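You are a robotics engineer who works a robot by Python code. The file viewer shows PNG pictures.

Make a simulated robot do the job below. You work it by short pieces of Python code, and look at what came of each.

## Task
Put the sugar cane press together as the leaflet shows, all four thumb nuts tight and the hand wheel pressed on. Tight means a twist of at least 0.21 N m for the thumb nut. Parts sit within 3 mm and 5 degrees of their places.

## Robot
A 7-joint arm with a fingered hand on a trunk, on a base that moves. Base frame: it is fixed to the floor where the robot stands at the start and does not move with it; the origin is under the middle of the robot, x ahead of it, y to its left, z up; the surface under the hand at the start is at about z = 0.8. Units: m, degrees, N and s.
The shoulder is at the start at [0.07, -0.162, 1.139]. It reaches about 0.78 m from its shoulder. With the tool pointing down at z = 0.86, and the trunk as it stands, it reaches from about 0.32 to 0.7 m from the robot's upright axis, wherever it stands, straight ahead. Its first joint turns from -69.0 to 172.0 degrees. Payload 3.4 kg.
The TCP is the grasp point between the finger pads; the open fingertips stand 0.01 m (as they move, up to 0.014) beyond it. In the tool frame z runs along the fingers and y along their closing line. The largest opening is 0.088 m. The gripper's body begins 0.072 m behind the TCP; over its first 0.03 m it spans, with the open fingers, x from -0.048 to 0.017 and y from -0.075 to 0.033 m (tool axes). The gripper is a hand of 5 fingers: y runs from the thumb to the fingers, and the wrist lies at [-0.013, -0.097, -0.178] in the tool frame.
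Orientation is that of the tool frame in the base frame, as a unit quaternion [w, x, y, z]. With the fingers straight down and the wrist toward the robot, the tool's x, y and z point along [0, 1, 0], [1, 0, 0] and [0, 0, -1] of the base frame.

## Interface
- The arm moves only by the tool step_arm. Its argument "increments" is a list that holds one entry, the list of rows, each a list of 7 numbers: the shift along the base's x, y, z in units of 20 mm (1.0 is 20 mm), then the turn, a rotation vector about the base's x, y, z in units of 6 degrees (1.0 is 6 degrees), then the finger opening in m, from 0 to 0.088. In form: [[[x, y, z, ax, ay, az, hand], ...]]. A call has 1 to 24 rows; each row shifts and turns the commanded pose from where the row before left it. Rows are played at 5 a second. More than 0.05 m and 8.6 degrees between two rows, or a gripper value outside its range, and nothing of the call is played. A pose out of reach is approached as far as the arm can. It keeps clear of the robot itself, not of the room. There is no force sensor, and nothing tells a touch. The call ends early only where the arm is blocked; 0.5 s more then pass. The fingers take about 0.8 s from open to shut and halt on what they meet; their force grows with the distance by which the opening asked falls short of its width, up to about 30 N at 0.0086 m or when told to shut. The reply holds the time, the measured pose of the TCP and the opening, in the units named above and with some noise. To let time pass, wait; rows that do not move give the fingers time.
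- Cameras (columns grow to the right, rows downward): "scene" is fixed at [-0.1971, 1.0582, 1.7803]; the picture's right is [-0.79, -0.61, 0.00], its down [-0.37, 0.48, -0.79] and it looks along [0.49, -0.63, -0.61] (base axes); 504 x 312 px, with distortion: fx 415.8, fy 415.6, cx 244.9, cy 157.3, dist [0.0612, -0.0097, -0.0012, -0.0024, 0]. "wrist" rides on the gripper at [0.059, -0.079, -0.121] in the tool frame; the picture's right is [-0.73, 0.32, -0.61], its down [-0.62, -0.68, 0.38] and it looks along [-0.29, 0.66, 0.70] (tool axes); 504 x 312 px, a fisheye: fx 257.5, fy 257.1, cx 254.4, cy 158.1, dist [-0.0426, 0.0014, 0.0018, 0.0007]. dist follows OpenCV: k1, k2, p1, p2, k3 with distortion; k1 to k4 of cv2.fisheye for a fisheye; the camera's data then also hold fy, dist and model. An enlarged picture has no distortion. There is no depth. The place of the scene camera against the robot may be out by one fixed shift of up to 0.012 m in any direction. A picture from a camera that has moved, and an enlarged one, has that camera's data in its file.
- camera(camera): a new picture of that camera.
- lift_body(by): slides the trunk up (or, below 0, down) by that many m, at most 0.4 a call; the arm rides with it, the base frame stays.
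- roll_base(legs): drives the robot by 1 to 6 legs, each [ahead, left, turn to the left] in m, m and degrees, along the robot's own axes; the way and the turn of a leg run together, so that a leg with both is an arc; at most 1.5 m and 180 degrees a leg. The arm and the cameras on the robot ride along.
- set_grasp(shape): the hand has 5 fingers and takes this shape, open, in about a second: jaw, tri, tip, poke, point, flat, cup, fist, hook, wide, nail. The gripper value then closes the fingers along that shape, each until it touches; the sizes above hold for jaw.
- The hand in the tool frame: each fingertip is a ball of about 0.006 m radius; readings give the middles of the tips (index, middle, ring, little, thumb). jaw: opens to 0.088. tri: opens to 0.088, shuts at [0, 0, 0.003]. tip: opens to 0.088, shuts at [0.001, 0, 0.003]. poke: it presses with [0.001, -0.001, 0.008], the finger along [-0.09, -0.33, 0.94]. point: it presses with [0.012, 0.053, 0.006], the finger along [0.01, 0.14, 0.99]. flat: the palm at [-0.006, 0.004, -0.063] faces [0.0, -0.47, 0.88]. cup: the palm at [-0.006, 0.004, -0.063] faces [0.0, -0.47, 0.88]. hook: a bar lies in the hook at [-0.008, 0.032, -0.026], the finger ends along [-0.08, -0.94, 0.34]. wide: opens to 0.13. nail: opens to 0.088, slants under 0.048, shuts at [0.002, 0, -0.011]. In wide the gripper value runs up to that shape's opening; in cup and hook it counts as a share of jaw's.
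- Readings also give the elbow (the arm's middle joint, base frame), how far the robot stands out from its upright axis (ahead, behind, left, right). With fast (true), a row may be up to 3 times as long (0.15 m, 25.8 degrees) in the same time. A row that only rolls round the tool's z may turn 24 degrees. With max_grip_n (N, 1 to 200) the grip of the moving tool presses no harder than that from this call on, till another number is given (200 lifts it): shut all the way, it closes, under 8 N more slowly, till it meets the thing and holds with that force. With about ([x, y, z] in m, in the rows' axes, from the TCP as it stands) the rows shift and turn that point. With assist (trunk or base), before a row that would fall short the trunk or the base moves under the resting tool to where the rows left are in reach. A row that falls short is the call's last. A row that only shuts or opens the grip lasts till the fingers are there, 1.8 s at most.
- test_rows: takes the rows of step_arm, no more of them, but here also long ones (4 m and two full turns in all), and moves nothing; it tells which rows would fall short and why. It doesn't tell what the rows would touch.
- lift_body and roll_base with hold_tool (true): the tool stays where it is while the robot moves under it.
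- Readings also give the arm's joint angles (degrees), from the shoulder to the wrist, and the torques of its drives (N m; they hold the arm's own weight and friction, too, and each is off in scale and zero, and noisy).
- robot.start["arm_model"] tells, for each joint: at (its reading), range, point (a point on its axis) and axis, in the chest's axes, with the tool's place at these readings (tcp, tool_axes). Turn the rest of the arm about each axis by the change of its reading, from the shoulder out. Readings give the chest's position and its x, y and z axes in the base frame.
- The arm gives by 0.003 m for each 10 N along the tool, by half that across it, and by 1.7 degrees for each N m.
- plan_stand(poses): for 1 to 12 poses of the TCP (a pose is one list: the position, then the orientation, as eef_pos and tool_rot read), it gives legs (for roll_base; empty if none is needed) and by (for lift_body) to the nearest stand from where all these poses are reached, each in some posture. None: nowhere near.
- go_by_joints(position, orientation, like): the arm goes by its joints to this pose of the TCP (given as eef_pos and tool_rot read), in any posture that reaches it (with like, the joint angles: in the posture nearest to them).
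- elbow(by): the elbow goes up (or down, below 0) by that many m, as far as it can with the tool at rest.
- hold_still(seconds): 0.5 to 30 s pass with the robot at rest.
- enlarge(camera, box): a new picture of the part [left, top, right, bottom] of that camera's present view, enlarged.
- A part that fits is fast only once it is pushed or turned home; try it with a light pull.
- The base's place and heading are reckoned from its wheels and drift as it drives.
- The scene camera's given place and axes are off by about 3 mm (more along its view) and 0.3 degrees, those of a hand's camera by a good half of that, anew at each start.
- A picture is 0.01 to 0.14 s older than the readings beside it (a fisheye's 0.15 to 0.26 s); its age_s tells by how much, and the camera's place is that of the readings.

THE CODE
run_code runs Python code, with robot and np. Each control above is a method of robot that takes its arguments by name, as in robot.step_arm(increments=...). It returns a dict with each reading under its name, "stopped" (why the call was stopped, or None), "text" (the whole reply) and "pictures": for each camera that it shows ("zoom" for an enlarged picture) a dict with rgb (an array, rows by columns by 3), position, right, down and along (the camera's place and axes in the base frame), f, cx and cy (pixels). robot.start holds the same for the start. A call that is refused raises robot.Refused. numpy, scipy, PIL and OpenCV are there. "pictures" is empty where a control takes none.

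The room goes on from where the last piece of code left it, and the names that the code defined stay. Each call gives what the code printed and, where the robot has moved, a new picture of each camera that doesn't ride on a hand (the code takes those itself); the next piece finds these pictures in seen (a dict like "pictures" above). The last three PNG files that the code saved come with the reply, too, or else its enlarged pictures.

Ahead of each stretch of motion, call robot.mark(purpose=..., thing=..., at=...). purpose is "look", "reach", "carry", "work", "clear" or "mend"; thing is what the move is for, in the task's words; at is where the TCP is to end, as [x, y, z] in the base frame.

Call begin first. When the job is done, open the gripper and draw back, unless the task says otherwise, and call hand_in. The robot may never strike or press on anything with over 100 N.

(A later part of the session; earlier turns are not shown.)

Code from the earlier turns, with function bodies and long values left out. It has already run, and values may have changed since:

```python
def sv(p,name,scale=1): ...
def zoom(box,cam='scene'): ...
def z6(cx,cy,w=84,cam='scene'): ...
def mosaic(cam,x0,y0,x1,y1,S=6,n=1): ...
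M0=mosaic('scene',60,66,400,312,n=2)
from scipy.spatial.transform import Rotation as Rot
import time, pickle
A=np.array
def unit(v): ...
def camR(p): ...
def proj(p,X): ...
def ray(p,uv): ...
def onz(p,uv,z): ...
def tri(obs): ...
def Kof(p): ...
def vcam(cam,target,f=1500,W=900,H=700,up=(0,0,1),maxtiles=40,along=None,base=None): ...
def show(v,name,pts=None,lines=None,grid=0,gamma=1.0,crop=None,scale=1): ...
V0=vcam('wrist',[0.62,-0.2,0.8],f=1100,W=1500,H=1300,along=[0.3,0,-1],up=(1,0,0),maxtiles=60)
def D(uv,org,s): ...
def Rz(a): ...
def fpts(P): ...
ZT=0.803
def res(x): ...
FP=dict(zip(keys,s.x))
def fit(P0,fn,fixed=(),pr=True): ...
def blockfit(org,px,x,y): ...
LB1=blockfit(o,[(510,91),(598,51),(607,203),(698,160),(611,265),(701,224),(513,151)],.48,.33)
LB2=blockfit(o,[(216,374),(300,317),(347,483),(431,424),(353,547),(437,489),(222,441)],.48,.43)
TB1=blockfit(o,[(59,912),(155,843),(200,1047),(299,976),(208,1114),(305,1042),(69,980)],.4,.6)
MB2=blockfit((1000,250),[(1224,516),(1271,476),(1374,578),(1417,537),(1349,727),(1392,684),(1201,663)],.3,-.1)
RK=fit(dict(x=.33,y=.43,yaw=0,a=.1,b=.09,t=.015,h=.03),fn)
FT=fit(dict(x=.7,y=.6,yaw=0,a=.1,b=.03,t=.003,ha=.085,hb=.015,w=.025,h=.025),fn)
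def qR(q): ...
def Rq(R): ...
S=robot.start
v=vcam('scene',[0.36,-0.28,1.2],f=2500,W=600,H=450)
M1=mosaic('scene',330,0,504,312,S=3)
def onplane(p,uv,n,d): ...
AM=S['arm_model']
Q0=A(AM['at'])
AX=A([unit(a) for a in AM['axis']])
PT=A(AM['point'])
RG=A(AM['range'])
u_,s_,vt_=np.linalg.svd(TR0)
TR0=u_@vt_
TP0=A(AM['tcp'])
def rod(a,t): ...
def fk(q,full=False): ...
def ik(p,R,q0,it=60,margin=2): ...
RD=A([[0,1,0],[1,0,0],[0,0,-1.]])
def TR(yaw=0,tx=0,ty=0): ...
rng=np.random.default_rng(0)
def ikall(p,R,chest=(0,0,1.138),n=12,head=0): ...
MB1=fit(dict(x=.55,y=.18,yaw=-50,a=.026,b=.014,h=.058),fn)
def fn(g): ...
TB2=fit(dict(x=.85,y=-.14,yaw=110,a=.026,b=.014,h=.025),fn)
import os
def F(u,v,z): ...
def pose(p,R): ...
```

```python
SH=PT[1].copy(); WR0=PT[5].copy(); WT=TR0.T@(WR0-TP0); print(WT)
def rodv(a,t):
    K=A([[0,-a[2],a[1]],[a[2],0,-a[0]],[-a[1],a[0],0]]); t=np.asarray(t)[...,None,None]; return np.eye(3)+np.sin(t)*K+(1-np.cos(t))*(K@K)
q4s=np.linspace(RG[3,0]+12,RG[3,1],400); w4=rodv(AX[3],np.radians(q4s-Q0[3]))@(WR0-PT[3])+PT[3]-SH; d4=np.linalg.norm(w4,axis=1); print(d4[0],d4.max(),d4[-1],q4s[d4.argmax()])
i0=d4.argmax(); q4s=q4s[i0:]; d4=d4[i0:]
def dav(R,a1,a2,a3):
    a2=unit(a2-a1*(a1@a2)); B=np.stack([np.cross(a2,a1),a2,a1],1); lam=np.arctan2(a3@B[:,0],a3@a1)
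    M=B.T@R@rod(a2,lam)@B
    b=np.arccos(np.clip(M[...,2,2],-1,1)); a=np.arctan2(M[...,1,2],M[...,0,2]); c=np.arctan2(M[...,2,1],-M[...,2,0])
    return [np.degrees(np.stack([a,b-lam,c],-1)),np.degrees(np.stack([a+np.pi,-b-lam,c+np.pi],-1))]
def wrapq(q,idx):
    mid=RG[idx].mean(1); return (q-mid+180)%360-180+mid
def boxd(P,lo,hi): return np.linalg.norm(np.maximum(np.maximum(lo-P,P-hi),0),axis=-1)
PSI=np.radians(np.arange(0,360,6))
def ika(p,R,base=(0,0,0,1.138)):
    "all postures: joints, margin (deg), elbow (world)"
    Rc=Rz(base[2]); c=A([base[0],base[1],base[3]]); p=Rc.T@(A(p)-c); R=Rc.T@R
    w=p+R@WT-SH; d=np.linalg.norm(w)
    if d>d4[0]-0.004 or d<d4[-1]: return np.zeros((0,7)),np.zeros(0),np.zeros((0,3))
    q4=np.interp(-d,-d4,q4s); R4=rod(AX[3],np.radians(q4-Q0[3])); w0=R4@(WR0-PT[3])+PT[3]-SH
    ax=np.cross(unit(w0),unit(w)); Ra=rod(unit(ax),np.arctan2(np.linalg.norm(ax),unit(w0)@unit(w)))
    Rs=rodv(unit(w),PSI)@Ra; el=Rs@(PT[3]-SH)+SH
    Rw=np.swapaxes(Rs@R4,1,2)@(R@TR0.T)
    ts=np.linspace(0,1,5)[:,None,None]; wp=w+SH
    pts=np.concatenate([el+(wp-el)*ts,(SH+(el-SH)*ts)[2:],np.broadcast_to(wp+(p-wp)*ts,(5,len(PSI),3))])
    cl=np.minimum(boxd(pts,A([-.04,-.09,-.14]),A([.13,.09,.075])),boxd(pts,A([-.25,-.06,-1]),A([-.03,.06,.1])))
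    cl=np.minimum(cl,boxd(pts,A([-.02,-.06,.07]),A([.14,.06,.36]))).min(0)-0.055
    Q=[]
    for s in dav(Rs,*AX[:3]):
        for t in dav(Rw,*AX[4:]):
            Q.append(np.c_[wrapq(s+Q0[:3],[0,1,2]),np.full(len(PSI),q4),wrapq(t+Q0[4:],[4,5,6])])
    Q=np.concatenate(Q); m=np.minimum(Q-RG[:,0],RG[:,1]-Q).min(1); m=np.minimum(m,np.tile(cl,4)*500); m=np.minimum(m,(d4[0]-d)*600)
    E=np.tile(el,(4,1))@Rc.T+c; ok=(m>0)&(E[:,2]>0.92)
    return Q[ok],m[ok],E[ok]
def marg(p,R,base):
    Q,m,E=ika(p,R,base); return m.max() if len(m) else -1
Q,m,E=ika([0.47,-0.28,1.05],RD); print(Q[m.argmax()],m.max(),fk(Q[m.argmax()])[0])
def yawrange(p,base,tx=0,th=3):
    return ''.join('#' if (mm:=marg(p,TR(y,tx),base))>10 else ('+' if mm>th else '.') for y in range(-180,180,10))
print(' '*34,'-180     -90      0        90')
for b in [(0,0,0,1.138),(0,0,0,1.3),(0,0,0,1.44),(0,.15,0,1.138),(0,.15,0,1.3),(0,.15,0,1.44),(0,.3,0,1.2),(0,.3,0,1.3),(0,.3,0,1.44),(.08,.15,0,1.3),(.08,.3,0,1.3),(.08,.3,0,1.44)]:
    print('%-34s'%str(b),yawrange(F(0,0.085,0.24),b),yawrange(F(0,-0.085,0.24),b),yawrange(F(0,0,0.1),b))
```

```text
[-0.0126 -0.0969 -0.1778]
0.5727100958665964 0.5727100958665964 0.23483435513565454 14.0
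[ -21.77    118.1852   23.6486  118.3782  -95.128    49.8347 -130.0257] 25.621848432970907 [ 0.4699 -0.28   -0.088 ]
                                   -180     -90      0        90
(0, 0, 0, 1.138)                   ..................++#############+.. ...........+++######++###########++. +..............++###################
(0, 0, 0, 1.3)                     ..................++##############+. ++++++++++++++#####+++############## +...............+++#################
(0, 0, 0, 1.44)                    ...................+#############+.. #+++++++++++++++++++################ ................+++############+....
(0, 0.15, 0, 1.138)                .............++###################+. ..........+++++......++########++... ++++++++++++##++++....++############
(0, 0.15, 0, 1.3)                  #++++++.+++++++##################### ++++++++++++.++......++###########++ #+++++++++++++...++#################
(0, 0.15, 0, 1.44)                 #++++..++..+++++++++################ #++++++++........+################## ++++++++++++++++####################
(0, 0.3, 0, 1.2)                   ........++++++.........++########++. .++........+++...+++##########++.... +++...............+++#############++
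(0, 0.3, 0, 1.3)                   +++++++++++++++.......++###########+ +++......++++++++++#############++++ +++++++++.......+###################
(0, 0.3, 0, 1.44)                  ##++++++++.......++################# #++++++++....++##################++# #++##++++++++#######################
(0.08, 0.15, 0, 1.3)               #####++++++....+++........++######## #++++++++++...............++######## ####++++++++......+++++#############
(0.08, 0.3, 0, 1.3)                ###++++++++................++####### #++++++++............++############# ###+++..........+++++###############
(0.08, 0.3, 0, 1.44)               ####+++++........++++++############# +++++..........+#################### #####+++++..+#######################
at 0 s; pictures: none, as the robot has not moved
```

```python
yf=FP['yaw']
T={'tray pick':[([0.80,-0.234,0.818],TR(-88,-20))],
'tray place':[(F(-0.0845,0,0.027),TR(yf,-20)),(F(-0.0845,0,0.15),TR(yf,-20))],
'sieve pick+':[([0.535,-0.294,0.822],TR(86))],'sieve pick-':[([0.535,-0.294,0.822],TR(-94))],
'sieve place':[(F(0,0,0.052),TR(yf)),(F(0,0,0.27),TR(yf))],
'blk place':[(F(0,s*.085,z),TR(yf+90)) for s in(1,-1) for z in(.18,.27)],
'LB':[([.469,.3415,.82],TR(72)),([.46,.461,.82],TR(83))],
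'roll pick':[([.275,.45,.84],TR(2)),([.365,.45,.84],TR(2))],
'roll pick180':[([.275,.45,.84],TR(182))],
'roll place':[(F(0,0,z),TR(yf)) for z in(.10,.16,.27)],
'MB1':[([.572,.171,.85],TR(39))],'MB2':[([.289,-.1185,.85],TR(89))],
'TB1':[([.371,.604,.82],TR(83))],'TB2':[([.8465,-.132,.82],TR(27))],
'buf1':[([.5615,-.134,.815],TR(30))],'buf2':[([.565,-.42,.815],TR(0))],
'BAR2':[([.744,-.123,.81],TR(-14.5))],'BAR1':[([.73,.493,.81],TR(114.7))],'BAR1-':[([.73,.493,.81],TR(-65.3))],
'nutA':[([.679,-.369,.815],TR(-20))],'nutD':[([.584,.105,.815],TR(70))],
'FT0':[([.683,.576,.82],TR(1))],'FT90':[([.683,.576,.82],TR(91))],'FT place0':[(F(-.084,0,.135),TR(yf))],'FT place-90':[(F(-.084,0,.135),TR(yf-90))],
'wheel':[([.31,-.35,.83],TR(90))]}
import itertools
ST=[(x,y,h,z) for x in(-.15,-.075,0,.075,.15,.225) for y in np.arange(-.1,.71,.1).round(2) for h in(-30,0,30,60) for z in(1.1,1.25)]
t=time.time()
MT={k:A([min(marg(p,R,b) for p,R in v) for b in ST]) for k,v in T.items()}; print(time.time()-t)
for h in(0,30):
  for z in(1.1,1.25):
    print('head',h,'z',z,' cols y=-.1..0.7, groups x=-.15..0.225')
    for k in T:
        M=MT[k].reshape(6,9,4,2)[:,:,(-30,0,30,60).index(h),(1.1,1.25).index(z)]
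        print('%-13s'%k,' | '.join(''.join('#' if m>10 else '+' if m>3 else '.' for m in row) for row in M))
```

```text
##. | +######## | +#+..+###
MB2           ####..... | #####.... | ..###.... | ...##+... | ...+#+... | ...+#+...
TB1           .....#### | ....+#### | ....+#### | ....+##++ | ....+#... | .........
TB2           ......... | ......... | ......... | ......... | ++....... | ####.....
buf1          ......... | ####..... | #####.... | #####+... | ######... | ..+###...
buf2          ......... | #+....... | ##+...... | ###...... | ####..... | +###.....
BAR2          ......... | ......... | ......... | ####..... | #####+... | ######...
BAR1          ......... | ......... | ......... | ......... | ......... | .....####
BAR1-         ......... | ......... | ......... | .......+# | ......+++ | ......+++
nutA          ......... | ......... | #+....... | ###...... | ####..... | ####.....
nutD          ......... | ......... | .#####... | #######.. | #######.. | ########.
FT0           ......... | ......... | .......## | .....+### | .....#### | .....+###
FT90          ......... | ......... | ......... | .......++ | .....#### | ....+####
FT place0     +######## | +#+..+### | .+....### | ......+## | ......+## | ......++#
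FT place-90   ..+...### | ...+.+### | ..++..+## | .......## | .......+# | ........#
wheel         ##....... | ##+...... | ###...... | +##...... | .##...... | .##+.....
head 0 z 1.25  cols y=-.1..0.7, groups x=-.15..0.225
tray pick     ......... | ......... | ......... | ......... | ......... | .........
tray place    .+.+####. | .....+##+ | ......### | ......### | ......### | ......+#+
sieve pick+   ......... | ......... | #........ | ##....... | ###...... | ###+.....
sieve pick-   ......... | ......... | +##...... | ++##..... | .++##.... | ..+###...
sieve place   +#######. | +#######. | +++..+### | ......### | ......+## | ......+##
blk place     .###+.... | +####.... | ######... | #++++#... | +.....+.. | ......+..
LB            ......... | .....##+. | ....##### | ...+##### | ...###### | ...+#####
roll pick     ....##### | ....+.+## | ......+++ | ......+.+ | ........+ | ........+
roll pick180  ......+++ | .....#### | ....+#### | ....##### | ....+#### | .....#+.+
roll place    +#######. | +#######+ | .++..+### | ......### | ......+## | ......+##
MB1           ......... | ...++.... | .######.. | .#######. | +#######. | +########
MB2           ####..... | #####.... | #####.... | ++###+... | ..####... | ..+###...
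TB1           ......### | .....#### | .....#### | .....#### | .....#### | .....+#++
TB2           ......... | ......... | ......... | ......... | ......... | ###......
buf1          ......... | +#....... | ####..... | #####.... | #####.... | ######...
buf2          ......... | +........ | ##....... | ##+...... | ###...... | ###+.....
BAR2          ......... | ......... | ......... | ......... | ####+.... | #####+...
BAR1          ......... | ......... | ......... | ......... | ......... | ......+#.
BAR1-         ......... | ......... | ......... | ......... | .......## | ......+++
nutA          ......... | ......... | ......... | ##....... | ###...... | ####.....
nutD          ......... | ......... | ..++..... | +#####... | #######.. | #######..
FT0           ......... | ......... | ......... | ......### | .....+### | .....####
FT90          ......... | ......... | ......... | ......... | ......+## | .....####
FT place0     +######## | .#+++#### | ......### | ......### | ......### | ......###
FT place-90   ..+++.### | ..++..### | ..++..### | ..+....## | .......## | .......##
wheel         ##....... | ##+...... | ###...... | ###...... | ###...... | ###+.....
head 30 z 1.1  cols y=-.1..0.7, groups x=-.15..0.225
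tray pick     ......... | ......... | ......... | ......... | ####..... | +####....
tray place    .....+### | ......### | ......+## | ......+++ | ......... | .........
sieve pick+   ......... | #........ | ##....... | ##+...... | ###...... | +##......
sieve pick-   #+....... | ###+..... | ####+.... | #####.... | ++###+... | ..+###...
sieve place   #+######. | #+..+###. | #....++++ | +.....+.+ | ........+ | .........
blk place     ###+..... | ####..... | #+++..... | ......... | ......... | .........
LB            ...#####. | ..####### | ..####### | .###+++## | .##.....# | .##.....+
roll pick     ..##+...+ | ..+#+.... | ...++.... | ......... | ......... | .........
roll pick180  ....++### | ...###### | ..+###+.+ | ..###.... | ..+##.... | ...#.....
roll place    #+######. | #+...###. | #....++++ | +.....+.+ | ........+ | .........
MB1           .+####... | #######.. | ########. | ########. | ##+..#### | #+...+###
MB2           ####..... | .+###.... | ..+##.... | ...##.... | ...##.... | ...#.....
TB1           ....##### | ...###### | ...###+++ | ..+###... | ...##.... | ...+#....
TB2           ......... | ......... | ......... | ++....... | ###+..... | ####+....
buf1          ###...... | ####..... | #####.... | #####.... | ..####... | ..+###...
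buf2          #........ | ##....... | ###...... | ###...... | ###...... | +###.....
BAR2          ......... | ......... | ###+..... | #####.... | ######... | +#####...
BAR1          ......... | ......... | ......... | ......... | ....####. | ...######
BAR1-         ......... | ......... | .......## | .....+### | .......+# | .......+#
nutA          ......... | #........ | ##....... | ###...... | ####..... | ####.....
nutD          ......... | #####.... | ######... | #######.. | #######.. | #+..###+.
FT0           ......... | ......+## | .....#### | ....##### | ...+##### | ...+#+++.
FT90          ......... | ......... | .......+. | .....#### | ....##### | ...######
FT place0     #+...#### | #....+### | #.....+## | ......+## | ........+ | .........
FT place-90   ....##### | ......### | .+.....## | .+.....## | .......## | .......++
wheel         ##....... | ##....... | ##+...... | ###...... | +##...... | +#+......
head 30 z 1.25  cols y=-.1..0.7, groups x=-.15..0.225
tray pick     ......... | ......... | ......... | ......... | ......... | ####.....
tray place    ....+###. | .....###. | .....+##. | ......++. | .......+. | .........
sieve pick+   ......... | ......... | ##....... | ##+...... | ###...... | ###......
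sieve pick-   ......... | ##+...... | ####..... | ####+.... | +####.... | .####....
sieve place   ########. | #+...###. | +....+##. | +.....##+ | ......### | ........+
blk place     ####+.... | #####.... | #+++++... | .....+... | ......... | .........
LB            ....+##.. | ...#####. | ..####### | ..####### | .+####### | .+##+++##
roll pick     ...#+.+## | ..++..++# | ...+....# | ........+ | ......... | ........+
roll pick180  ....##### | ...###### | ...###### | ..+###### | ..+###+++ | ...###..+
roll place    ########. | #+...###. | +....+##+ | +.....### | ......#++ | ........+
MB1           ...+..... | .#####... | #######.. | ########. | ########. | #+++####+
MB2           ####..... | #####.... | +####.... | .+###.... | .+###.... | .+###....
TB1           ....##### | ....##### | ...###### | ...###### | ...####+# | ...+##+++
TB2           ......... | ......... | ......... | ......... | ##....... | ####.....
buf1          ++....... | ###...... | ####..... | #####.... | #####.... | #####+...
buf2          ......... | #........ | ##....... | ##+...... | ###...... | ###......
BAR2          ......... | ......... | ......... | ####..... | #####.... | #####+...
BAR1          ......... | ......... | ......... | ......... | ......++. | ....#####
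BAR1-         ......... | ......... | ......... | ......+## | .....++## | ....++++#
nutA          ......... | ......... | #........ | ##+...... | ###...... | ###+.....
nutD          ......... | ..++..... | #####.... | ######... | #######.. | #######..
FT0           ......... | ......... | ......### | .....#### | ....##### | ....##+##
FT90          ......... | ......... | ......... | ......##+ | ....+#### | ...+#####
FT place0     #++++###. | +....#### | +....+### | .....+#++ | ........+ | .........
FT place-90   .+..##### | +++.++### | +++...### | +#+...+## | .+.....## | .......##
wheel         ##....... | ##....... | ##+...... | ##+...... | ###...... | ###......
at 0 s; pictures: none, as the robot has not moved
```

```python
from scipy.spatial.transform import Slerp
class St: pass
st=St(); st.r=S; st.p=A(S['eef_pos']); st.R=qR(S['tool_rot']); st.g=0.088; LOG=[]
def upd(r,sync=False):
    st.r=r; st.mp=A(r['eef_pos']); st.mR=qR(r['tool_rot']); st.q=A(r['joint angles'])
    b=r['robot x, y, heading']; st.base=(b[0],b[1],b[2],r['chest position'][2])
    if sync: st.p=st.mp.copy(); st.R=st.mR.copy()
    LOG.append({k:v for k,v in r.items() if k not in('pictures','text')})
def brief(r=None):
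    r=r or st.r; e=Rot.from_matrix(st.mR@st.R.T).as_rotvec(degrees=True)
    print('t',r['time_s'],'p',st.mp,'dp',((st.mp-st.p)*1000).round(1),'dr',e.round(1),'w',r['gripper_width'],'q',st.q.round().astype(int),'el',A(r['elbow']).round(2),'base',A(st.base).round(3),'STOP '+str(r['stopped']) if r['stopped'] else '')
upd(S)
def plan(wps,v=0.04,w=8.0,blend=0.03,p0=None,R0=None,g0=None,acc=0.014):
    """wps: list of (p,R,g[,v]); None keeps. Gives absolute samples, one per row."""
    P=[A(st.p if p0 is None else p0,float)]; Rs=[st.R if R0 is None else R0]; G=[st.g if g0 is None else g0]; V=[]
    for wp in wps:
        P.append(P[-1] if wp[0] is None else A(wp[0],float)); Rs.append(Rs[-1] if wp[1] is None else wp[1]); G.append(G[-1] if wp[2] is None else wp[2]); V.append(wp[3] if len(wp)>3 else v)
    n=len(V); P=A(P); ang=A([np.degrees(Rot.from_matrix(Rs[i+1]@Rs[i].T).magnitude()) for i in range(n)])
    Ls=np.maximum(np.maximum(np.linalg.norm(np.diff(P,axis=0),axis=1),ang/w*v),1e-5); Sx=np.r_[0,np.cumsum(Ls)]
    s=np.linspace(0,Sx[-1],800); X=np.stack([np.interp(s,Sx,P[:,k]) for k in range(3)],1)
    for i in range(1,n):
        b=min(blend,Ls[i-1]*.5,Ls[i]*.5); m=np.abs(s-Sx[i])<b; t=((s[m]-Sx[i]+b)/(2*b))[:,None]
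        a=P[i]+(P[i-1]-P[i])*b/Ls[i-1]; c=P[i]+(P[i+1]-P[i])*b/Ls[i]; X[m]=(1-t)**2*a+2*t*(1-t)*P[i]+t*t*c
    vm=A(V)[np.clip(np.searchsorted(Sx,s,side='right')-1,0,n-1)].astype(float); vm[0]=min(vm[0],.004); vm[-1]=min(vm[-1],.002); ds=s[1]-s[0]
    for i in range(1,len(s)): vm[i]=min(vm[i],np.sqrt(vm[i-1]**2+2*acc*ds))
    for i in range(len(s)-2,-1,-1): vm[i]=min(vm[i],np.sqrt(vm[i+1]**2+2*acc*ds))
    tt=np.r_[0,np.cumsum(ds/((vm[1:]+vm[:-1])/2))]; N=max(1,int(np.ceil(tt[-1]-1e-6))); sk=np.interp(np.arange(1,N+1)*tt[-1]/N,tt,s); sk[-1]=Sx[-1]
    RR=Slerp(Sx,Rot.from_matrix(A(Rs)))(np.clip(sk,0,Sx[-1])).as_matrix()
    return [(A([np.interp(a,s,X[:,k]) for k in range(3)]),RR[j],float(np.interp(a,Sx,G))) for j,a in enumerate(sk)]
def torows(sm,p=None,R=None):
    p=st.p if p is None else p; R=st.R if R is None else R; rows=[]
    for pp,RR,g in sm:
        rows.append([float(a) for a in np.r_[(pp-p)/.02,Rot.from_matrix(RR@R.T).as_rotvec(degrees=True)/6,g]]); p,R=pp,RR
    return rows
def test(sm,pr=True):
    k=int(np.ceil(len(sm)/24)); s2=sm[::-1][::k][::-1]
    r=robot.test_rows(increments=[torows(s2)])
    if pr: print('test(%d rows):'%len(sm),r['text'])
    return r
def run(sm,pr=True,**kw):
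    k=int(np.ceil(len(sm)/24)); n=int(np.ceil(len(sm)/k))
    for i in range(0,len(sm),n):
        part=sm[i:i+n]; r=robot.step_arm(increments=[torows(part)],**kw)
        st.p,st.R,st.g=part[-1][0].copy(),part[-1][1].copy(),part[-1][2]; upd(r)
        if r['stopped'] or np.linalg.norm(st.mp-st.p)>0.012:
            print('!!',r['text'][:700]); brief(); upd(r,sync=True); raise RuntimeError('stopped')
    if pr: brief()
    return r
def mark(purpose,thing,at): robot.mark(purpose=purpose,thing=thing,at=[round(float(a),4) for a in at])
# leaflet
a=onz(M0,(655,836),ZT+.001); b=onz(M0,(1101,479),ZT+.001); e=unit(b-a)
c=onplane(M0,(393,357),e,e@a); d=onplane(M0,(912,62),e,e@b); print(a,b,c,d)
for b in [(.15,-.07,30,1.138),(.17,-.05,30,1.138),(.18,-.05,20,1.138),(.2,0,10,1.138),(.15,-.1,40,1.138),(.2,-.05,20,1.138),(.22,0,0,1.138)]:
    Q,m,E=ika([0.80,-0.234,0.818],TR(-88,-20),b); 
    if len(m): print(b,m.max().round(1),Q[m.argmax()].round(),E[m.argmax()],len(m), marg([0.80,-0.234,0.92],TR(-88,-20),b))
```

```text
[0.6182 0.422  0.804 ] [0.6301 0.0034 0.804 ] [0.7675 0.4262 1.0644] [0.7768 0.0075 1.0647]
(0.15, -0.07, 30, 1.138) 20.9 [ 83.  -2. 126.  54.   3.  56. -70.] [ 0.5619 -0.0335  1.0862] 28 18.00052799897378
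(0.17, -0.05, 30, 1.138) 19.0 [ 85.  -4. 125.  65.   5.  49. -72.] [ 0.5765 -0.0011  1.0934] 32 17.211062129716638
(0.18, -0.05, 20, 1.138) 10.9 [ 88. -10. 136.  59. -11.  54. -62.] [ 0.5756 -0.0372  1.1076] 28 8.726840715973637
(0.2, 0, 10, 1.138) 6.1 [ 88. -17. 136.  59. -12.  51. -63.] [ 0.5799 -0.023   1.1084] 18 4.500085080611086
(0.15, -0.1, 40, 1.138) 26.1 [ 82.   3. 121.  61.  13.  53. -74.] [ 0.5635 -0.0149  1.0807] 30 23.933728518742925
(0.2, -0.05, 20, 1.138) 9.0 [ 90. -14. 135.  67.  -9.  50. -61.] [ 0.587  -0.0199  1.1161] 30 6.34615607074204
at 0 s; pictures: none, as the robot has not moved
```

```python
def fam(p,R,b,k=3):
    Q,m,E=ika(p,R,b); out=[]; used=np.zeros(len(m),bool)
    while (~used).any():
        i=np.where(~used)[0][0]; comp=[i]; used[i]=True
        for j in comp:
            nb=np.where(~used&(np.abs(Q-Q[j]).max(1)<25))[0]; used[nb]=True; comp+=list(nb)
        c=A(comp); j=c[m[c].argmax()]; out.append((m[j].round(),Q[j].round().astype(int).tolist(),E[j].round(2).tolist(),len(c)))
    return sorted(out,reverse=True)[:k]
for b in [(.15,-.1,40,1.138),(.17,-.05,30,1.138),(.22,0,0,1.138),(.22,0.05,20,1.138)]:
    for ty in (0,20):
        print(b,ty,TR(-88,-20,ty)[:,2].round(2),fam([0.80,-0.234,0.818],TR(-88,-20,ty),b))
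for b in [(0,.1,0,1.138),(0,.2,0,1.138),(0,.3,0,1.138),(0,.45,0,1.138),(-.1,.3,0,1.138),(-.05,.2,-30,1.138),(0,.3,-30,1.138)]:
    print(b,fam(F(-0.0845,0,0.027),TR(yf,-20),b),fam(F(-0.0845,0,0.027),TR(yf,-10),b))
print(fam(S['eef_pos'],RD,(0,0,0,1.138)))
```

```text
(0.15, -0.1, 40, 1.138) 0 [ 0.01 -0.34 -0.94] [(np.float64(26.0), [82, 3, 121, 61, 13, 53, -74], [0.56, -0.01, 1.08], 17), (np.float64(22.0), [71, -1, 100, 61, -139, -59, 92], [0.54, -0.01, 1.04], 11), (np.float64(1.0), [90, 10, 141, 61, 163, -54, 122], [0.58, -0.04, 1.12], 2)]
(0.15, -0.1, 40, 1.138) 20 [ 0.33 -0.33 -0.88] [(np.float64(20.0), [84, -3, 125, 76, 1, 34, -47], [0.55, 0.01, 1.09], 18), (np.float64(16.0), [48, -6, 66, 76, -98, -64, 91], [0.48, -0.02, 0.94], 12), (np.float64(7.0), [92, 4, 140, 76, 151, -37, 153], [0.57, -0.01, 1.13], 3)]
(0.17, -0.05, 30, 1.138) 0 [ 0.01 -0.34 -0.94] [(np.float64(19.0), [85, -4, 125, 65, 5, 49, -72], [0.58, -0.0, 1.09], 18), (np.float64(14.0), [59, -8, 74, 65, -114, -67, 79], [0.53, -0.0, 0.99], 12), (np.float64(3.0), [91, 2, 141, 65, 161, -50, 122], [0.59, -0.02, 1.12], 2)]
(0.17, -0.05, 30, 1.138) 20 [ 0.33 -0.33 -0.88] [(np.float64(14.0), [87, -9, 130, 79, -12, 30, -39], [0.56, 0.02, 1.11], 17), (np.float64(9.0), [46, -13, 61, 79, -96, -61, 87], [0.49, 0.0, 0.94], 11), (np.float64(7.0), [90, -6, 135, 79, 157, -32, 149], [0.57, 0.01, 1.12], 3)]
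(0.22, 0, 0, 1.138) 0 [ 0.01 -0.34 -0.94] []
(0.22, 0, 0, 1.138) 20 [ 0.33 -0.33 -0.88] []
(0.22, 0.05, 20, 1.138) 0 [ 0.01 -0.34 -0.94] [(np.float64(15.0), [88, -8, 129, 78, -5, 33, -68], [0.62, 0.05, 1.11], 18), (np.float64(11.0), [48, -12, 61, 78, -95, -65, 64], [0.55, 0.04, 0.94], 12), (np.float64(7.0), [93, -3, 140, 78, 154, -35, 126], [0.63, 0.03, 1.14], 2)]
(0.22, 0.05, 20, 1.138) 20 [ 0.33 -0.33 -0.88] [(np.float64(12.0), [91, -10, 135, 90, -43, 19, -15], [0.62, 0.06, 1.12], 16), (np.float64(10.0), [88, -13, 130, 90, 153, -16, 153], [0.61, 0.07, 1.11], 2), (np.float64(4.0), [77, -19, 113, 90, -147, -17, 103], [0.59, 0.09, 1.06], 10)]
(0, 0.1, 0, 1.138) [] []
(0, 0.2, 0, 1.138) [] []
(0, 0.3, 0, 1.138) [] []
(0, 0.45, 0, 1.138) [(np.float64(11.0), [141, 65, 135, 133, 119, 63, -26], [0.16, 0.0, 1.21], 6), (np.float64(11.0), [141, 65, 135, 133, -61, -63, 154], [0.16, 0.0, 1.21], 6), (np.float64(11.0), [87, 116, -135, 133, -32, -22, 101], [-0.05, 0.0, 1.12], 20)] [(np.float64(10.0), [144, 59, 137, 134, 128, 51, -26], [0.17, 0.02, 1.24], 9), (np.float64(10.0), [144, 59, 137, 134, -52, -51, 154], [0.17, 0.02, 1.24], 7), (np.float64(10.0), [92, 115, -131, 134, 16, -26, 58], [-0.04, 0.0, 1.12], 23)]
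(-0.1, 0.3, 0, 1.138) [(np.float64(5.0), [7, 67, -45, 139, -8, -62, 77], [0.01, -0.14, 1.0], 11), (np.float64(1.0), [89, 65, -141, 139, 163, 70, -66], [0.12, -0.13, 1.11], 2)] [(np.float64(5.0), [20, 68, -51, 139, 10, -67, 71], [0.03, -0.14, 1.02], 11), (np.float64(1.0), [-65, 146, 5, 139, -10, -66, 149], [0.22, -0.03, 1.22], 2)]
(-0.05, 0.2, -30, 1.138) [] [(np.float64(8.0), [100, -1, -137, 132, 15, -73, 132], [0.21, -0.1, 1.17], 9)]
(0, 0.3, -30, 1.138) [(np.float64(2.0), [88, 33, -143, 142, 162, 75, -65], [0.14, -0.14, 1.11], 3), (np.float64(2.0), [45, 50, -91, 142, -9, -65, 72], [0.0, -0.14, 0.98], 11)] [(np.float64(3.0), [55, 47, -94, 141, 8, -71, 71], [0.04, -0.15, 1.0], 13)]
[(np.float64(25.0), [-15, 122, 24, 113, 98, -54, 41], [0.14, -0.41, 1.3], 11), (np.float64(25.0), [-15, 122, 24, 113, -82, 54, -139], [0.14, -0.41, 1.3], 11), (np.float64(11.0), [146, 68, -127, 113, 89, -70, 42], [0.16, -0.44, 1.24], 4)]
at 0 s; pictures: none, as the robot has not moved
```

```python
def famA(Q): return (Q[:,2]<10)&(Q[:,0]>5)&(Q[:,4]<20)&(Q[:,4]>-165)&(Q[:,5]>-5)
def margA(p,R,b,ret=False):
    Q,m,E=ika(p,R,b)
    if len(m): k=famA(Q); Q,m,E=Q[k],m[k],E[k]
    if ret: return (round(m.max(),1),Q[m.argmax()].round().astype(int).tolist(),E[m.argmax()].round(2).tolist()) if len(m) else None
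    return m.max() if len(m) else -1
LEGS=A([[0.265,-0.42],[0.31,-0.417],[0.265,-0.465],[0.23,0.60],[0.275,0.60]])
def room(b):
    c=A(b[:2]); R=Rz(b[2])[:2,:2]
    leg=np.linalg.norm(LEGS-c,axis=1).min()-0.262
    col=A([[-.25,.07],[-.25,-.07],[-.03,.07],[-.03,-.07]])@R.T+c; edge=(0.215-0.032*col[:,1]-col[:,0]).min()
    ch=A([[.13,.09],[.13,-.09],[.13,0],[.12,-.2],[.07,-.21],[-.04,.09],[-.04,-.09]])@R.T+c
    P=np.c_[ch,np.full(len(ch),b[3]-.14)]; P[3:5,2]=b[3]-.06
    fr=min(boxd(P,A([.325,0,.8]),A([.44,.205,1.05])).min(),boxd(P,A([.27,0,.8]),A([.44,.205,.96])).min())
    return min(leg,edge,fr)
ST2=[b for b in [(x,y,h,z) for x in np.arange(-.05,.26,.05).round(2) for y in np.arange(-.45,.3,.075).round(3) for h in(-15,15,30,45,60,80) for z in(1.138,1.22)] if room(b)>0.03]; print(len(ST2))
for nm,p,yw,tx in [('left wall thumb out',[.8,-.234,.818],-88,-20),('right wall thumb out',[.805,-.403,.818],92,-20),('left wall thumb in',[.8,-.234,.818],92,15),('right wall thumb in',[.805,-.403,.818],-88,15)]:
    for ty in (0,15,30):
        R=TR(yw,tx,ty*(1 if yw<0 else -1)); m=A([margA(p,R,b) for b in ST2]); o=np.argsort(-m)[:2]
        print(nm,ty,[(tuple(float(a) for a in ST2[i]),int(m[i])) for i in o],(m>5).sum())
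```

```text
372
left wall thumb out 0 [((0.15, 0.075, 45.0, 1.22), 11), ((0.15, 0.0, 45.0, 1.22), 6)] 3
left wall thumb out 15 [((0.15, 0.15, 45.0, 1.22), 17), ((0.15, 0.15, 30.0, 1.22), 13)] 18
left wall thumb out 30 [((0.15, 0.15, 45.0, 1.22), 22), ((0.1, -0.075, 80.0, 1.22), 21)] 35
right wall thumb out 0 [((-0.05, -0.45, -15.0, 1.138), -1), ((-0.05, -0.45, -15.0, 1.22), -1)] 0
right wall thumb out 15 [((-0.05, -0.45, -15.0, 1.138), -1), ((-0.05, -0.45, -15.0, 1.22), -1)] 0
right wall thumb out 30 [((-0.05, -0.45, -15.0, 1.138), -1), ((-0.05, -0.45, -15.0, 1.22), -1)] 0
left wall thumb in 0 [((0.15, -0.15, 45.0, 1.138), 22), ((0.15, -0.15, 30.0, 1.138), 19)] 8
left wall thumb in 15 [((0.15, -0.15, 45.0, 1.22), 42), ((0.15, -0.075, 45.0, 1.138), 41)] 29
left wall thumb in 30 [((0.1, -0.15, 45.0, 1.138), 53), ((0.15, -0.075, 30.0, 1.138), 51)] 58
right wall thumb in 0 [((0.15, -0.15, 45.0, 1.22), 19), ((0.2, -0.075, 15.0, 1.22), 17)] 10
right wall thumb in 15 [((0.15, -0.075, 45.0, 1.138), 39), ((0.15, -0.15, 45.0, 1.22), 33)] 28
right wall thumb in 30 [((0.1, -0.15, 60.0, 1.138), 42), ((0.1, -0.15, 45.0, 1.138), 38)] 52
at 0 s; pictures: none, as the robot has not moved
```

```python
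def hv(p,R,h=.08): return [(A(p),R),(A(p)+[0,0,h],R)]
def sym(p,yw,h=.08): return [hv(p,TR(yw),h),hv(p,TR(yw-180),h)]
def anyy(p,ys=(-30,0,45,90,135)): return [hv(p,TR(y)) for y in ys]
def blk(s,z=.18): return [[(F(0,s*.085,z),TR(yf+y)),(F(0,s*.085,.28),TR(yf+y))] for y in (90,)]
def nut(s,t): return [[(F(t*.036,s*.085,.235),TR(y)) for y in range(y0,y0+181,45)] for y0 in (-20,10,40,70)]
TK=[('tray pick',[hv([.8,-.234,.818],TR(-88,-20,15))]),('tray place',[hv(F(-.0845,0,.027),TR(yf,-20,15),.13)]),
('sieve pick',sym([.535,-.294,.822],86)),('sieve place',[hv(F(0,0,.052),TR(yf),.12)]),
('LB1',sym([.469,.3415,.82],72)),('LB1 place',blk(-1)),('LB2',sym([.46,.461,.82],83)),('LB2 place',blk(1)),
('roll1',sym([.275,.45,.84],182)),('roll1 place',[hv(F(0,0,.1),TR(yf),.17)]),
('MB1',sym([.572,.171,.85],39)),('MB1 place',blk(1)),('MB2',sym([.289,-.1185,.85],89)),('MB2 place',blk(-1)),
('roll2',[hv([.365,.45,.84],TR(2))]),('roll2 place',[hv(F(0,0,.16),TR(yf),.11)]),
('TB1',sym([.371,.604,.82],83)),('TB1 place',blk(1)),('TB2',[hv([.8465,-.132,.82],TR(27))]),('TB2 place',blk(-1)),
('buf1',anyy([.5615,-.134,.815])),('buf1 place',blk(1,.2)),('buf2',anyy([.565,-.42,.815])),('buf2 place',blk(-1,.2)),
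('BAR2',sym([.744,-.123,.81],165.5)),('BAR2 place',blk(-1,.215)),('BAR1',sym([.73,.493,.81],114.7)),('BAR1 place',blk(1,.215)),
('nutD',anyy([.584,.105,.815])),('nut LB',nut(1,1)),('nutC',anyy([.395,-.143,.815])),('nut LF',nut(1,-1)),('nutB',anyy([.49,-.125,.815])),('nut RB',nut(-1,1)),('nutA',anyy([.679,-.369,.815])),('nut RF',nut(-1,-1)),
('FT',[hv([.683,.576,.82],TR(91))]),('FT place',[hv(F(-.084,0,.135),TR(yf))]),
('wheel',anyy([.31,-.35,.83]))]
ST3=[b for b in [(float(x),float(y),h,z) for x in np.arange(-.2,.26,.075).round(3) for y in np.arange(-.15,.7,.075).round(3) for h in(-20,0,22,45) for z in(1.138,1.22,1.32)] if room(b)>0.03]; print(len(ST3))
t=time.time(); MM=[]; cache={}
for nm,opts in TK:
    key=str([[ (p.round(3).tolist(),R.round(2).tolist()) for p,R in o] for o in opts])
    if key not in cache:
        row=[]
        for b in ST3:
            best=-1
            for o in opts:
                m=99
                for p,R in o:
                    m=min(m,margA(p,R,b))
                    if m<=best or m<0: break
                best=max(best,m)
                if best>20: break
            row.append(best)
        cache[key]=A(row)
    MM.append(cache[key])
print(time.time()-t)
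B=A(ST3)
def tc(a,b):
    d=np.hypot(a[:,None,0]-b[None,:,0],a[:,None,1]-b[None,:,1]); h=np.abs(a[:,None,2]-b[None,:,2]); z=np.abs(a[:,None,3]-b[None,:,3])
    return ((d>1e-6)|(h>0))*1.5+d/.3+h/60+(z>1e-6)*.5+z*2
TC=tc(B,B); cost=tc(A([[0,0,0,1.138]]),B)[0]; back=[]
pen=lambda m: np.where(m<4,100,np.maximum(0,15-m)/12)
cost=cost+pen(MM[0])
for m in MM[1:]:
    c=cost[:,None]+TC; back.append(c.argmin(0)); cost=c.min(0)+pen(m)
i=cost.argmin(); path=[i]
for bk in back[::-1]: i=bk[i]; path.append(i)
for (nm,_),i,m in zip(TK,path[::-1],MM): print('%-12s'%nm,ST3[i],int(m[i]),int((m>8).sum()))
```

```text
612
106.77362847328186
tray pick    (0.175, 0.15, 22, 1.22) 4 1
tray place   (-0.2, -0.15, 22, 1.22) 7 45
sieve pick   (-0.05, -0.15, 22, 1.22) 25 162
sieve place  (-0.05, -0.15, 22, 1.22) 12 204
LB1          (-0.125, 0.225, 45, 1.22) 13 213
LB1 place    (-0.125, 0.225, 45, 1.22) 16 251
LB2          (-0.125, 0.225, 45, 1.22) 25 155
LB2 place    (-0.125, 0.225, 45, 1.22) 30 291
roll1        (-0.125, 0.225, 45, 1.22) 14 187
roll1 place  (-0.125, 0.225, 45, 1.22) 5 220
MB1          (-0.125, 0.225, 45, 1.32) 10 199
MB1 place    (-0.125, 0.225, 45, 1.22) 30 291
MB2          (-0.125, 0.225, 45, 1.22) 20 327
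MB2 place    (-0.125, 0.225, 45, 1.22) 16 251
roll2        (-0.125, 0.225, 45, 1.22) 8 144
roll2 place  (-0.125, 0.225, 45, 1.22) 5 250
TB1          (-0.125, 0.225, 45, 1.22) 8 141
TB1 place    (-0.125, 0.225, 45, 1.22) 30 291
TB2          (0.1, -0.15, 45, 1.22) 8 5
TB2 place    (0.025, -0.15, 45, 1.22) 4 251
buf1         (0.025, -0.15, 45, 1.22) 44 297
buf1 place   (0.025, -0.15, 45, 1.22) 25 295
buf2         (0.025, -0.15, 45, 1.22) 16 135
buf2 place   (0.025, -0.15, 45, 1.22) 4 253
BAR2         (0.025, -0.15, 45, 1.22) 27 84
BAR2 place   (0.025, -0.15, 45, 1.32) 5 254
BAR1         (0.025, -0.15, 45, 1.32) -1 0
BAR1 place   (0.025, -0.15, 45, 1.32) 31 293
nutD         (0.025, -0.15, 45, 1.32) 19 275
nut LB       (0.025, -0.15, 45, 1.32) 6 12
nutC         (0.025, -0.15, 45, 1.32) 34 427
nut LF       (0.025, -0.15, 45, 1.32) 10 12
nutB         (0.025, -0.15, 45, 1.32) 41 380
nut RB       (0.025, -0.15, 45, 1.32) 4 11
nutA         (0.025, -0.15, 45, 1.32) 21 84
nut RF       (0.025, 0.375, 45, 1.32) 12 15
FT           (0.025, 0.375, 45, 1.138) 10 4
FT place     (-0.2, 0.225, 0, 1.138) 20 174
wheel        (-0.2, 0.225, 0, 1.138) 15 338
at 0 s; pictures: none, as the robot has not moved
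```

```python
def rel(p,R,b,b0=None):
    "pose (p,R) as seen from stand b, put into the present stand"
    b0=b0 or st.base; M=Rz(b0[2]-b[2]); return M@(A(p)-[b[0],b[1],b[3]])+[b0[0],b0[1],b0[3]], M@R
for b in [(0.15,0.15,45,1.22),(0.15,0.08,45,1.2),(0.14,0.05,50,1.2),(0.13,0.0,60,1.2)]:
  for ty in (15,25):
    Rg=TR(-88,-20,ty); pg=A([.8,-.234,.818])
    p1,R1=rel(pg+[-.03,0,.1],Rg,b); p2,R2=rel(pg,Rg,b)
    print(b,ty,round(room(b),3),margA(pg,Rg,b,True),margA(pg+[-.03,0,.1],Rg,b,True))
    test(plan([(p1,R1,.03),(p2,R2,.03)]))
```

```text
(0.15, 0.15, 45, 1.22) 15 0.034 (np.float64(17.4), [55, 72, -126, 48, -117, 56, -26], [0.58, -0.06, 1.14]) (np.float64(7.0), [25, 96, -74, 80, -132, 74, -27], [0.54, -0.13, 1.23])
test(23 rows): would fall short: row 4, 5, 6, 7, 8, 9, 10, 11, 12, 13, 14, 15, 16, 17, 18, 19 (row 4: joint 3, 6 at its end (1 is at the shoulder); short by 0.003 m and 1.0 degrees; another posture of the arm reaches the last pose; with assist the robot looks for a place from which the rows are in reach)
fingertips at the last pose, as now bent (base frame): [[0.155, -0.767, 0.752], [0.145, -0.759, 0.748], [0.135, -0.748, 0.747], [0.128, -0.732, 0.757], [0.222, -0.702, 0.719]]
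(0.15, 0.15, 45, 1.22) 25 0.034 (np.float64(23.1), [47, 75, -114, 55, -130, 58, -10], [0.57, -0.07, 1.14]) (np.float64(10.9), [9, 98, -65, 85, -136, 70, -10], [0.54, -0.13, 1.24])
test(23 rows): would fall short: row 4, 5, 6, 7, 8, 9, 10, 11, 12, 13, 14, 15, 16, 17, 18, 19 (row 4: joint 3, 6 at its end (1 is at the shoulder); short by 0.004 m and 1.0 degrees; another posture of the arm reaches the last pose; with assist the robot looks for a place from which the rows are in reach)
fingertips at the last pose, as now bent (base frame): [[0.154, -0.765, 0.751], [0.144, -0.757, 0.745], [0.135, -0.747, 0.741], [0.127, -0.73, 0.749], [0.225, -0.703, 0.719]]
(0.15, 0.08, 45, 1.2) 15 0.022 (np.float64(11.7), [72, 73, -133, 63, -121, 69, -20], [0.59, -0.12, 1.15]) None
test(23 rows): would fall short: row 5, 6, 7, 8, 9, 10, 11, 12, 13, 14, 15, 16, 17, 18, 19 (row 5: joint 3, 6 at its end (1 is at the shoulder); short by 0.023 m and 6.0 degrees; another posture of the arm reaches the last pose; with assist the robot looks for a place from which the rows are in reach)
fingertips at the last pose, as now bent (base frame): [[0.205, -0.717, 0.771], [0.194, -0.709, 0.767], [0.185, -0.699, 0.766], [0.178, -0.682, 0.777], [0.272, -0.652, 0.739]]
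(0.15, 0.08, 45, 1.2) 25 0.022 (np.float64(11.8), [72, 74, -135, 69, -129, 69, -4], [0.58, -0.13, 1.15]) None
test(23 rows): would fall short: row 5, 6, 7, 8, 9, 10, 11, 12, 13, 14, 15, 16, 17, 18, 19 (row 5: joint 3, 6 at its end (1 is at the shoulder); short by 0.023 m and 6.0 degrees; another posture of the arm reaches the last pose; with assist the robot looks for a place from which the rows are in reach)
fingertips at the last pose, as now bent (base frame): [[0.202, -0.715, 0.772], [0.193, -0.708, 0.766], [0.183, -0.698, 0.762], [0.175, -0.68, 0.77], [0.273, -0.654, 0.74]]
(0.14, 0.05, 50, 1.2) 15 0.034 (np.float64(10.9), [68, 75, -130, 63, -120, 70, -20], [0.59, -0.12, 1.15]) None
test(23 rows): would fall short: row 5, 6, 7, 8, 9, 10, 11, 12, 13, 14, 15, 16, 17, 18, 19 (row 5: joint 3, 6 at its end (1 is at the shoulder); short by 0.03 m and 8.0 degrees; another posture of the arm reaches the last pose; with assist the robot looks for a place from which the rows are in reach)
fingertips at the last pose, as now bent (base frame): [[0.171, -0.721, 0.771], [0.161, -0.712, 0.767], [0.153, -0.701, 0.766], [0.147, -0.684, 0.777], [0.243, -0.662, 0.739]]
(0.14, 0.05, 50, 1.2) 25 0.034 (np.float64(11.2), [68, 77, -131, 68, -127, 70, -4], [0.58, -0.13, 1.15]) None
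test(24 rows): would fall short: row 5, 6, 7, 8, 9, 10, 11, 12, 13, 14, 15, 16, 17, 18, 19, 20 (row 5: joint 3, 6 at its end (1 is at the shoulder); short by 0.024 m and 6.0 degrees; another posture of the arm reaches the last pose; with assist the robot looks for a place from which the rows are in reach)
fingertips at the last pose, as now bent (base frame): [[0.169, -0.718, 0.772], [0.16, -0.71, 0.766], [0.152, -0.699, 0.762], [0.145, -0.681, 0.77], [0.245, -0.663, 0.74]]
(0.13, 0.0, 60, 1.2) 15 0.041 (np.float64(13.0), [66, 80, -133, 62, -113, 68, -17], [0.59, -0.12, 1.15]) (np.float64(0.7), [12, 102, -66, 89, -118, 80, -16], [0.57, -0.17, 1.24])
test(25 rows): would fall short: row 3, 4, 5, 6, 7, 8, 9, 10, 11, 12, 13 (row 3: joint 3, 6 at its end (1 is at the shoulder); short by 0.033 m and 8.0 degrees; another posture of the arm reaches the last pose; with assist the robot looks for a place from which the rows are in reach)
fingertips at the last pose, as now bent (base frame): [[0.092, -0.724, 0.772], [0.084, -0.713, 0.767], [0.077, -0.7, 0.766], [0.075, -0.683, 0.777], [0.173, -0.677, 0.739]]
(0.13, 0.0, 60, 1.2) 25 0.041 (np.float64(11.1), [67, 81, -136, 68, -120, 68, -1], [0.59, -0.12, 1.16]) (np.float64(1.1), [15, 103, -72, 94, -125, 80, -2], [0.57, -0.18, 1.24])
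test(25 rows): would fall short: row 3, 4, 5, 6, 7, 8, 9, 10, 11, 12, 13 (row 3: joint 3, 6 at its end (1 is at the shoulder); short by 0.033 m and 9.0 degrees; another posture of the arm reaches the last pose; with assist the robot looks for a place from which the rows are in reach)
fingertips at the last pose, as now bent (base frame): [[0.09, -0.721, 0.772], [0.083, -0.711, 0.765], [0.076, -0.699, 0.762], [0.073, -0.68, 0.769], [0.174, -0.68, 0.74]]
at 0 s; pictures: scene
```

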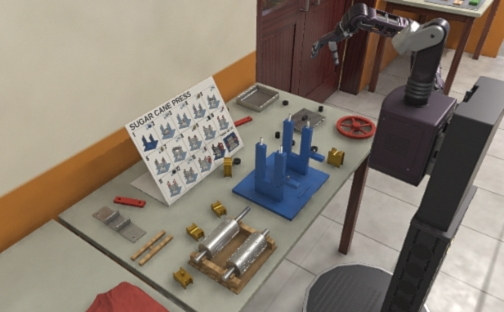

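```python
OB={}
def addbox(n,c,h,yaw=0,R=None): OB[n]=(A(c,float),A(h,float),Rz(yaw) if R is None else R)
def frame_obs():
    y=FP['yaw']; addbox('fbase',F(0,0,.006),[.12,.135,.006],y)
    for s,n in((1,'L'),(-1,'R')):
        addbox('sill'+n,F(0,s*.085,.04),[.051,.01,.04],y); addbox('arm'+n,F(-.079,s*.085,.107),[.028,.009,.009],y); addbox('pin'+n,F(-.07,s*.085,.124),[.004,.004,.009],y)
        for t,k in((1,'B'),(-1,'F')):
            addbox('post'+n+k,F(t*.036,s*.085,.104),[.015,.01,.104],y); addbox('stud'+n+k,F(t*.036,s*.085,.222),[.004,.004,.014],y)
frame_obs()
addbox('table',[.56,.1,ZT-.02],[.35,.57,.02],2.1); addbox('wall',[1.02,.1,1],[.1,2,1],2.1)
ez=unit(c-a) if 0 else unit(A([.1493,.0042,.2604])); ey=unit(A([-.0119,.4186,0])); ex=unit(np.cross(ey,ez)); addbox('leaflet',[.698,.215,.934],[.003,.21,.151],R=np.stack([ex,np.cross(ez,ex),ez],1))
addbox('leafback',[.76,.215,.9],[.02,.2,.1],2)
for n,P in dict(LB1=LB1,LB2=LB2,TB1=TB1,TB2=TB2,MB1=MB1,MB2=MB2).items():
    h=P['h']+(.012 if n[0]=='T' else 0); addbox(n,[P['x'],P['y'],ZT+h/2],[.026,.014,h/2],P['yaw'])
addbox('rack',[RK['x'],RK['y'],ZT+.02],[.085,.093,.02],2.2)
addbox('roll1',[.274,.448,ZT+.04],[.03,.07,.03],2.2); addbox('roll2',[.364,.452,ZT+.04],[.03,.07,.03],2.2); addbox('shaft1',[.274,.448,ZT+.04],[.008,.11,.008],2.2); addbox('shaft2',[.365,.425,ZT+.04],[.008,.135,.008],2.2)
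addbox('tray',[.799,-.319,ZT+.015],[.066,.085,.015],1.7); addbox('sieve',[.535,-.294,ZT+.005],[.06,.079,.005],-3.7); addbox('knob',[.535,-.294,ZT+.013],[.006,.015,.013],-3.7)
addbox('wheel',[.31,-.35,ZT+.018],[.078,.078,.018]); addbox('FT',[FT['x'],FT['y'],ZT+.012],[.098,.026,.013],1); addbox('H',[.52,.56,ZT+.006],[.025,.075,.006],2)
addbox('BAR1',[.73,.493,ZT+.0055],[.052,.012,.0055],24.7); addbox('BAR2',[.744,-.123,ZT+.0055],[.052,.012,.0055],75.5)
for n,c_ in dict(nutA=(.679,-.369),nutB=(.49,-.125),nutC=(.395,-.143),nutD=(.584,.105)).items(): addbox(n,[*c_,ZT+.008],[.015,.015,.008])
for n,c_ in dict(buf1=(.5615,-.134),buf2=(.535,-.425)).items(): addbox(n,[*c_,ZT+.011],[.01,.01,.011])
def handS(g,og=None):
    "spheres (x,y,z,r) in the tool frame; og: opening of the idle fingers"
    Sx=[]; og=g if og is None else og
    for x0,x1,zt,gg in((.010,.005,.003,g),(-.006,-.009,.003,g),(-.022,-.023,0,og),(-.038,-.036,-.012,og)):
        k=A([x0,.027,-.058]); t=A([x1,gg/2+.006,zt]); m=A([(x0+x1)/2,.033+gg*.2,-.028+zt*.3])
        Sx+=[[*k,.0105],[*(k+m)/2,.008],[*m,.008],[*(m+t)/2,.007],[*t,.006]]
    t=A([0,-g/2-.006,.002]); m=A([0,-.02-g*.2,-.035]); k=A([0,-.017,-.062])
    Sx+=[[*t,.0065],[*(t+m)/2,.008],[*m,.009],[*(m+k)/2,.012],[*k,.015]]
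    for x in(.006,-.014,-.034):
        for y,z in((.012,-.073),(-.008,-.084),(-.028,-.096)): Sx.append([x,y,z,.014])
    Sx+=[[-.013,-.055,-.122,.036],[-.013,-.075,-.15,.04],[*WT,.047],[.064,-.091,-.134,.023],[.04,-.1,-.17,.02]]
    return A(Sx)
def sdist(P,rad,skip=()):
    best=(9,None,None)
    for n,(c,h,R) in OB.items():
        if n in skip: continue
        q=np.abs((P-c)@R)-h; d=np.linalg.norm(np.maximum(q,0),axis=1)+np.minimum(q.max(1),0)-rad; i=d.argmin()
        if d[i]<best[0]: best=(float(d[i]),n,int(i))
    return best
st.held=np.zeros((0,4)); st.og=None
def clear(p,R,g,skip=(),el=None,b=None,fingers=True):
    Sx=np.vstack([handS(g,st.og)[0 if fingers else 25:],st.held]); P=p+Sx[:,:3]@R.T; rad=Sx[:,3]
    if el is not None:
        sh=Rz(b[2])@SH+[b[0],b[1],b[3]]; w=p+R@WT; ts=np.linspace(0,1,6)[:,None]
        P=np.vstack([P,el+(w-el)*ts,sh+(el-sh)*ts]); rad=np.r_[rad,np.full(12,.048)]
    return sdist(P,rad,skip)
def track(sm,b,q0,step=22):
    "widest-margin continuous posture along the samples"
    Qp=A([q0],float); cp=A([99.]); hist=[]
    for k,(p,R,g) in enumerate(sm):
        Q,m,E=ika(p,R,b)
        if not len(m): return -1-(len(sm)-k)*.1,None,None
        d=np.abs(Q[:,None]-Qp[None]).max(2); sc=np.where(d<step+(10 if k==0 else 0),np.minimum(cp[None],m[:,None]+max(0,12-4*k))-d*1e-3,-9); j=sc.argmax(1); c=sc.max(1); ok=c>-1
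        if not ok.any(): return -1-(len(sm)-k)*.1,None,None
        Qp,cp=Q[ok],c[ok]; hist.append((Qp,E[ok],j[ok],m[ok]))
    i=(cp+hist[-1][3]*.01).argmax(); best=cp[i]; qs=[]; es=[]
    for Q,E,j,m in hist[::-1]: qs.append(Q[i]); es.append(E[i]); i=j[i]
    return float(best),A(qs[::-1]),A(es[::-1])
def check(sm,b=None,q0=None,skip=(),pr=True,tail=0,head=0):
    b=b or st.base; m,qs,es=track(sm,b,st.q if q0 is None else q0)
    cl=[clear(p,R,g,skip,None if es is None else es[i],b)+(i,) for i,(p,R,g) in enumerate(sm)][head:len(sm)-tail]
    if pr: print('rows',len(sm),'margin %.1f'%m,'end q',None if qs is None else qs[-1].round().astype(int),'clear',[(round(c[0],3),)+c[1:] for c in sorted(cl)[:3]])
    return m,min(cl)[0]
def search(p1,R1,g,b=None,q0=None,p0=None,R0=None,skip=(),n=60,pre=[],post=[],want=.03,sig=.07,head=0,tail=0,init=None,seed=0):
    "one via pose between (end of pre) and (p1,R1)"
    rg=np.random.default_rng(seed); p0=st.p if p0 is None else p0; R0=st.R if R0 is None else R0
    pa=p0; Ra=R0
    for w in pre: pa=pa if w[0] is None else A(w[0]); Ra=Ra if w[1] is None else w[1]
    def mk(x):
        Rm=Rot.from_rotvec(x[4:7]*.4).as_matrix()@Slerp([0,1],Rot.from_matrix([Ra,R1]))(np.clip(.5+x[3]*.25,0,1)).as_matrix()
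        return pre+[((pa+p1)/2+x[:3]*sig,Rm,g),(p1,R1,g)]+post
    def sc(x):
        sm=plan(mk(x),p0=p0,R0=R0,blend=.08); m,c=check(sm,b,q0,skip,False,tail,head)
        return min(m,15)+min(c-want,0)*500-len(sm)*.25-np.linalg.norm(x[4:7])*2-np.linalg.norm(x[:4])*.3
    x=np.zeros(7) if init is None else A(init,float); s=sc(x)
    for i in range(n):
        y=x+rg.normal(size=7)*[1,1,1,1,.4,.4,.4]*(1-i/n*.8)*(rg.random(7)<.6); t=sc(y)
        if t>s: x,s=y,t
    wps=mk(x); sm=plan(wps,p0=p0,R0=R0,blend=.08); print('via',wps[len(pre)][0],x.round(2)); check(sm,b,q0,skip,True,tail,head); return sm
b=(0.14,0.15,45,1.22); Rg=TR(-88,-20,20); pg=A([.8,-.234,.818])
p0,R0=rel(st.p,st.R,st.base,b); print(p0)
t=time.time(); sm=search(pg+[-.01,0,.06],Rg,.03,b=b,p0=p0,R0=R0,n=120); print(time.time()-t)
test([(*rel(p,R,b),g) for p,R,g in sm]); print(clear(pg,Rg,.03,skip=('tray',),fingers=False),margA(pg,Rg,b,True))
```

```text
[0.6695 0.2841 1.1952]
via [0.6268 0.0628 1.0281] [-1.47  0.54 -0.12 -0.7   0.73  0.95  1.33]
rows 26 margin 5.0 end q [  30   86  -80   66 -135   69  -24] clear [(0.032, 'leaflet', 4, 12), (0.035, 'tray', 20, 25), (0.035, 'leaflet', 2, 11)]
14.285412549972534
test(26 rows): every row is in reach
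fingertips at the last pose, as now bent (base frame): [[0.154, -0.766, 0.812], [0.144, -0.758, 0.806], [0.134, -0.748, 0.804], [0.127, -0.73, 0.813], [0.223, -0.702, 0.779]]
(0.045543723293265004, 'leaflet', 11) (np.float64(16.3), [52, 72, -123, 47, -120, 55, -20], [0.56, -0.05, 1.14])
at 0 s; pictures: scene
```

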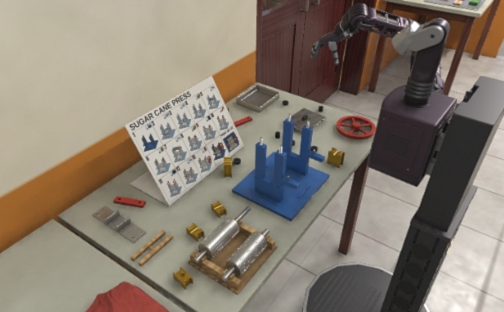

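```python
def leg_to(b,b0=None):
    b0=b0 or st.base; d=Rz(-b0[2])[:2,:2]@(A(b[:2])-b0[:2]); th=np.radians(b[2]-b0[2])
    if abs(th)>1e-3: d=np.linalg.solve(A([[np.sin(th),-(1-np.cos(th))],[1-np.cos(th),np.sin(th)]])/th,d)
    return [float(d[0]),float(d[1]),float(b[2]-b0[2])]
def arc(b,b0,n=12):
    l=leg_to(b,b0); out=[]
    for s in np.linspace(0,1,n+1)[1:]:
        th=np.radians(l[2])*s; d=A(l[:2])*s
        if abs(th)>1e-4: d=A([[np.sin(th),-(1-np.cos(th))],[1-np.cos(th),np.sin(th)]])/th@d
        out.append((*(A(b0[:2])+Rz(b0[2])[:2,:2]@d),b0[2]+l[2]*s,b0[3]))
    return out
b0=(0,0,0,1.22)
for pm,Rm in [([.62,-.27,1.0],TR(-20,-20,5)),([.66,-.26,.98],TR(-10,-20,5)),([.66,-.26,.98],TR(0,-20,0)),([.64,-.24,.95],TR(-25,-20,10)),([.7,-.24,.98],TR(-10,-20,5))]:
    s1=plan([(pm,Rm,.03)],p0=st.p+[0,0,.082]); s2=[(*rel(pm,Rm,bb,b0),.03) for bb in arc(b,b0)]
    s3=[(*rel(p,R,b,b0),g) for p,R,g in plan([(pg+[-.01,0,.06],Rg,.03),(pg,Rg,.03)],p0=pm,R0=Rm)]
    print(pm,[round(track(s,b0,st.q)[0],1) for s in (s1,s1+s2,s1+s2+s3)])
    al=[(p-[0,0,.082],R,g) for p,R,g in s1+s2+s3]; print(test(al,False)['text'][:200].split('\n')[0])
```

```text
[0.62, -0.27, 1.0] [10.5, 3.0, -1.9]
would fall short: row 11, 12, 13, 14, 15, 16, 17 (row 11: joint 2, 5 at its end (1 is at the shoulder); short by 0.047 m and 5.0 degrees; another posture of the arm reaches the last pose; with assist 
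[0.66, -0.26, 0.98] [12.2, 1.9, -2.0]
would fall short: row 14, 15, 16, 17, 18 (row 14: joint 2, 5 at its end (1 is at the shoulder); short by 0.02 m and 10.0 degrees; another posture of the arm reaches the last pose; with assist the robo
[0.66, -0.26, 0.98] [18.4, 4.9, -1.5]
would fall short: row 15, 16, 17, 18, 19 (row 15: joint 2, 5 at its end (1 is at the shoulder); short by 0.029 m and 16.0 degrees; another posture of the arm reaches the last pose; with assist the rob
[0.64, -0.24, 0.95] [6.7, -2.1, -3.3]
would fall short: row 7, 8, 9, 10, 13, 14, 15, 16, 17 (row 7: joint 5 at its end (1 is at the shoulder); short by 0.104 m and 7.0 degrees; another posture of the arm reaches the last pose; with assist
[0.7, -0.24, 0.98] [17.3, 4.3, -2.0]
would fall short: row 15, 16, 17, 18, 19 (row 15: joint 2, 5 at its end (1 is at the shoulder); short by 0.018 m and 11.0 degrees; another posture of the arm reaches the last pose; with assist the rob
at 0 s; pictures: scene
```

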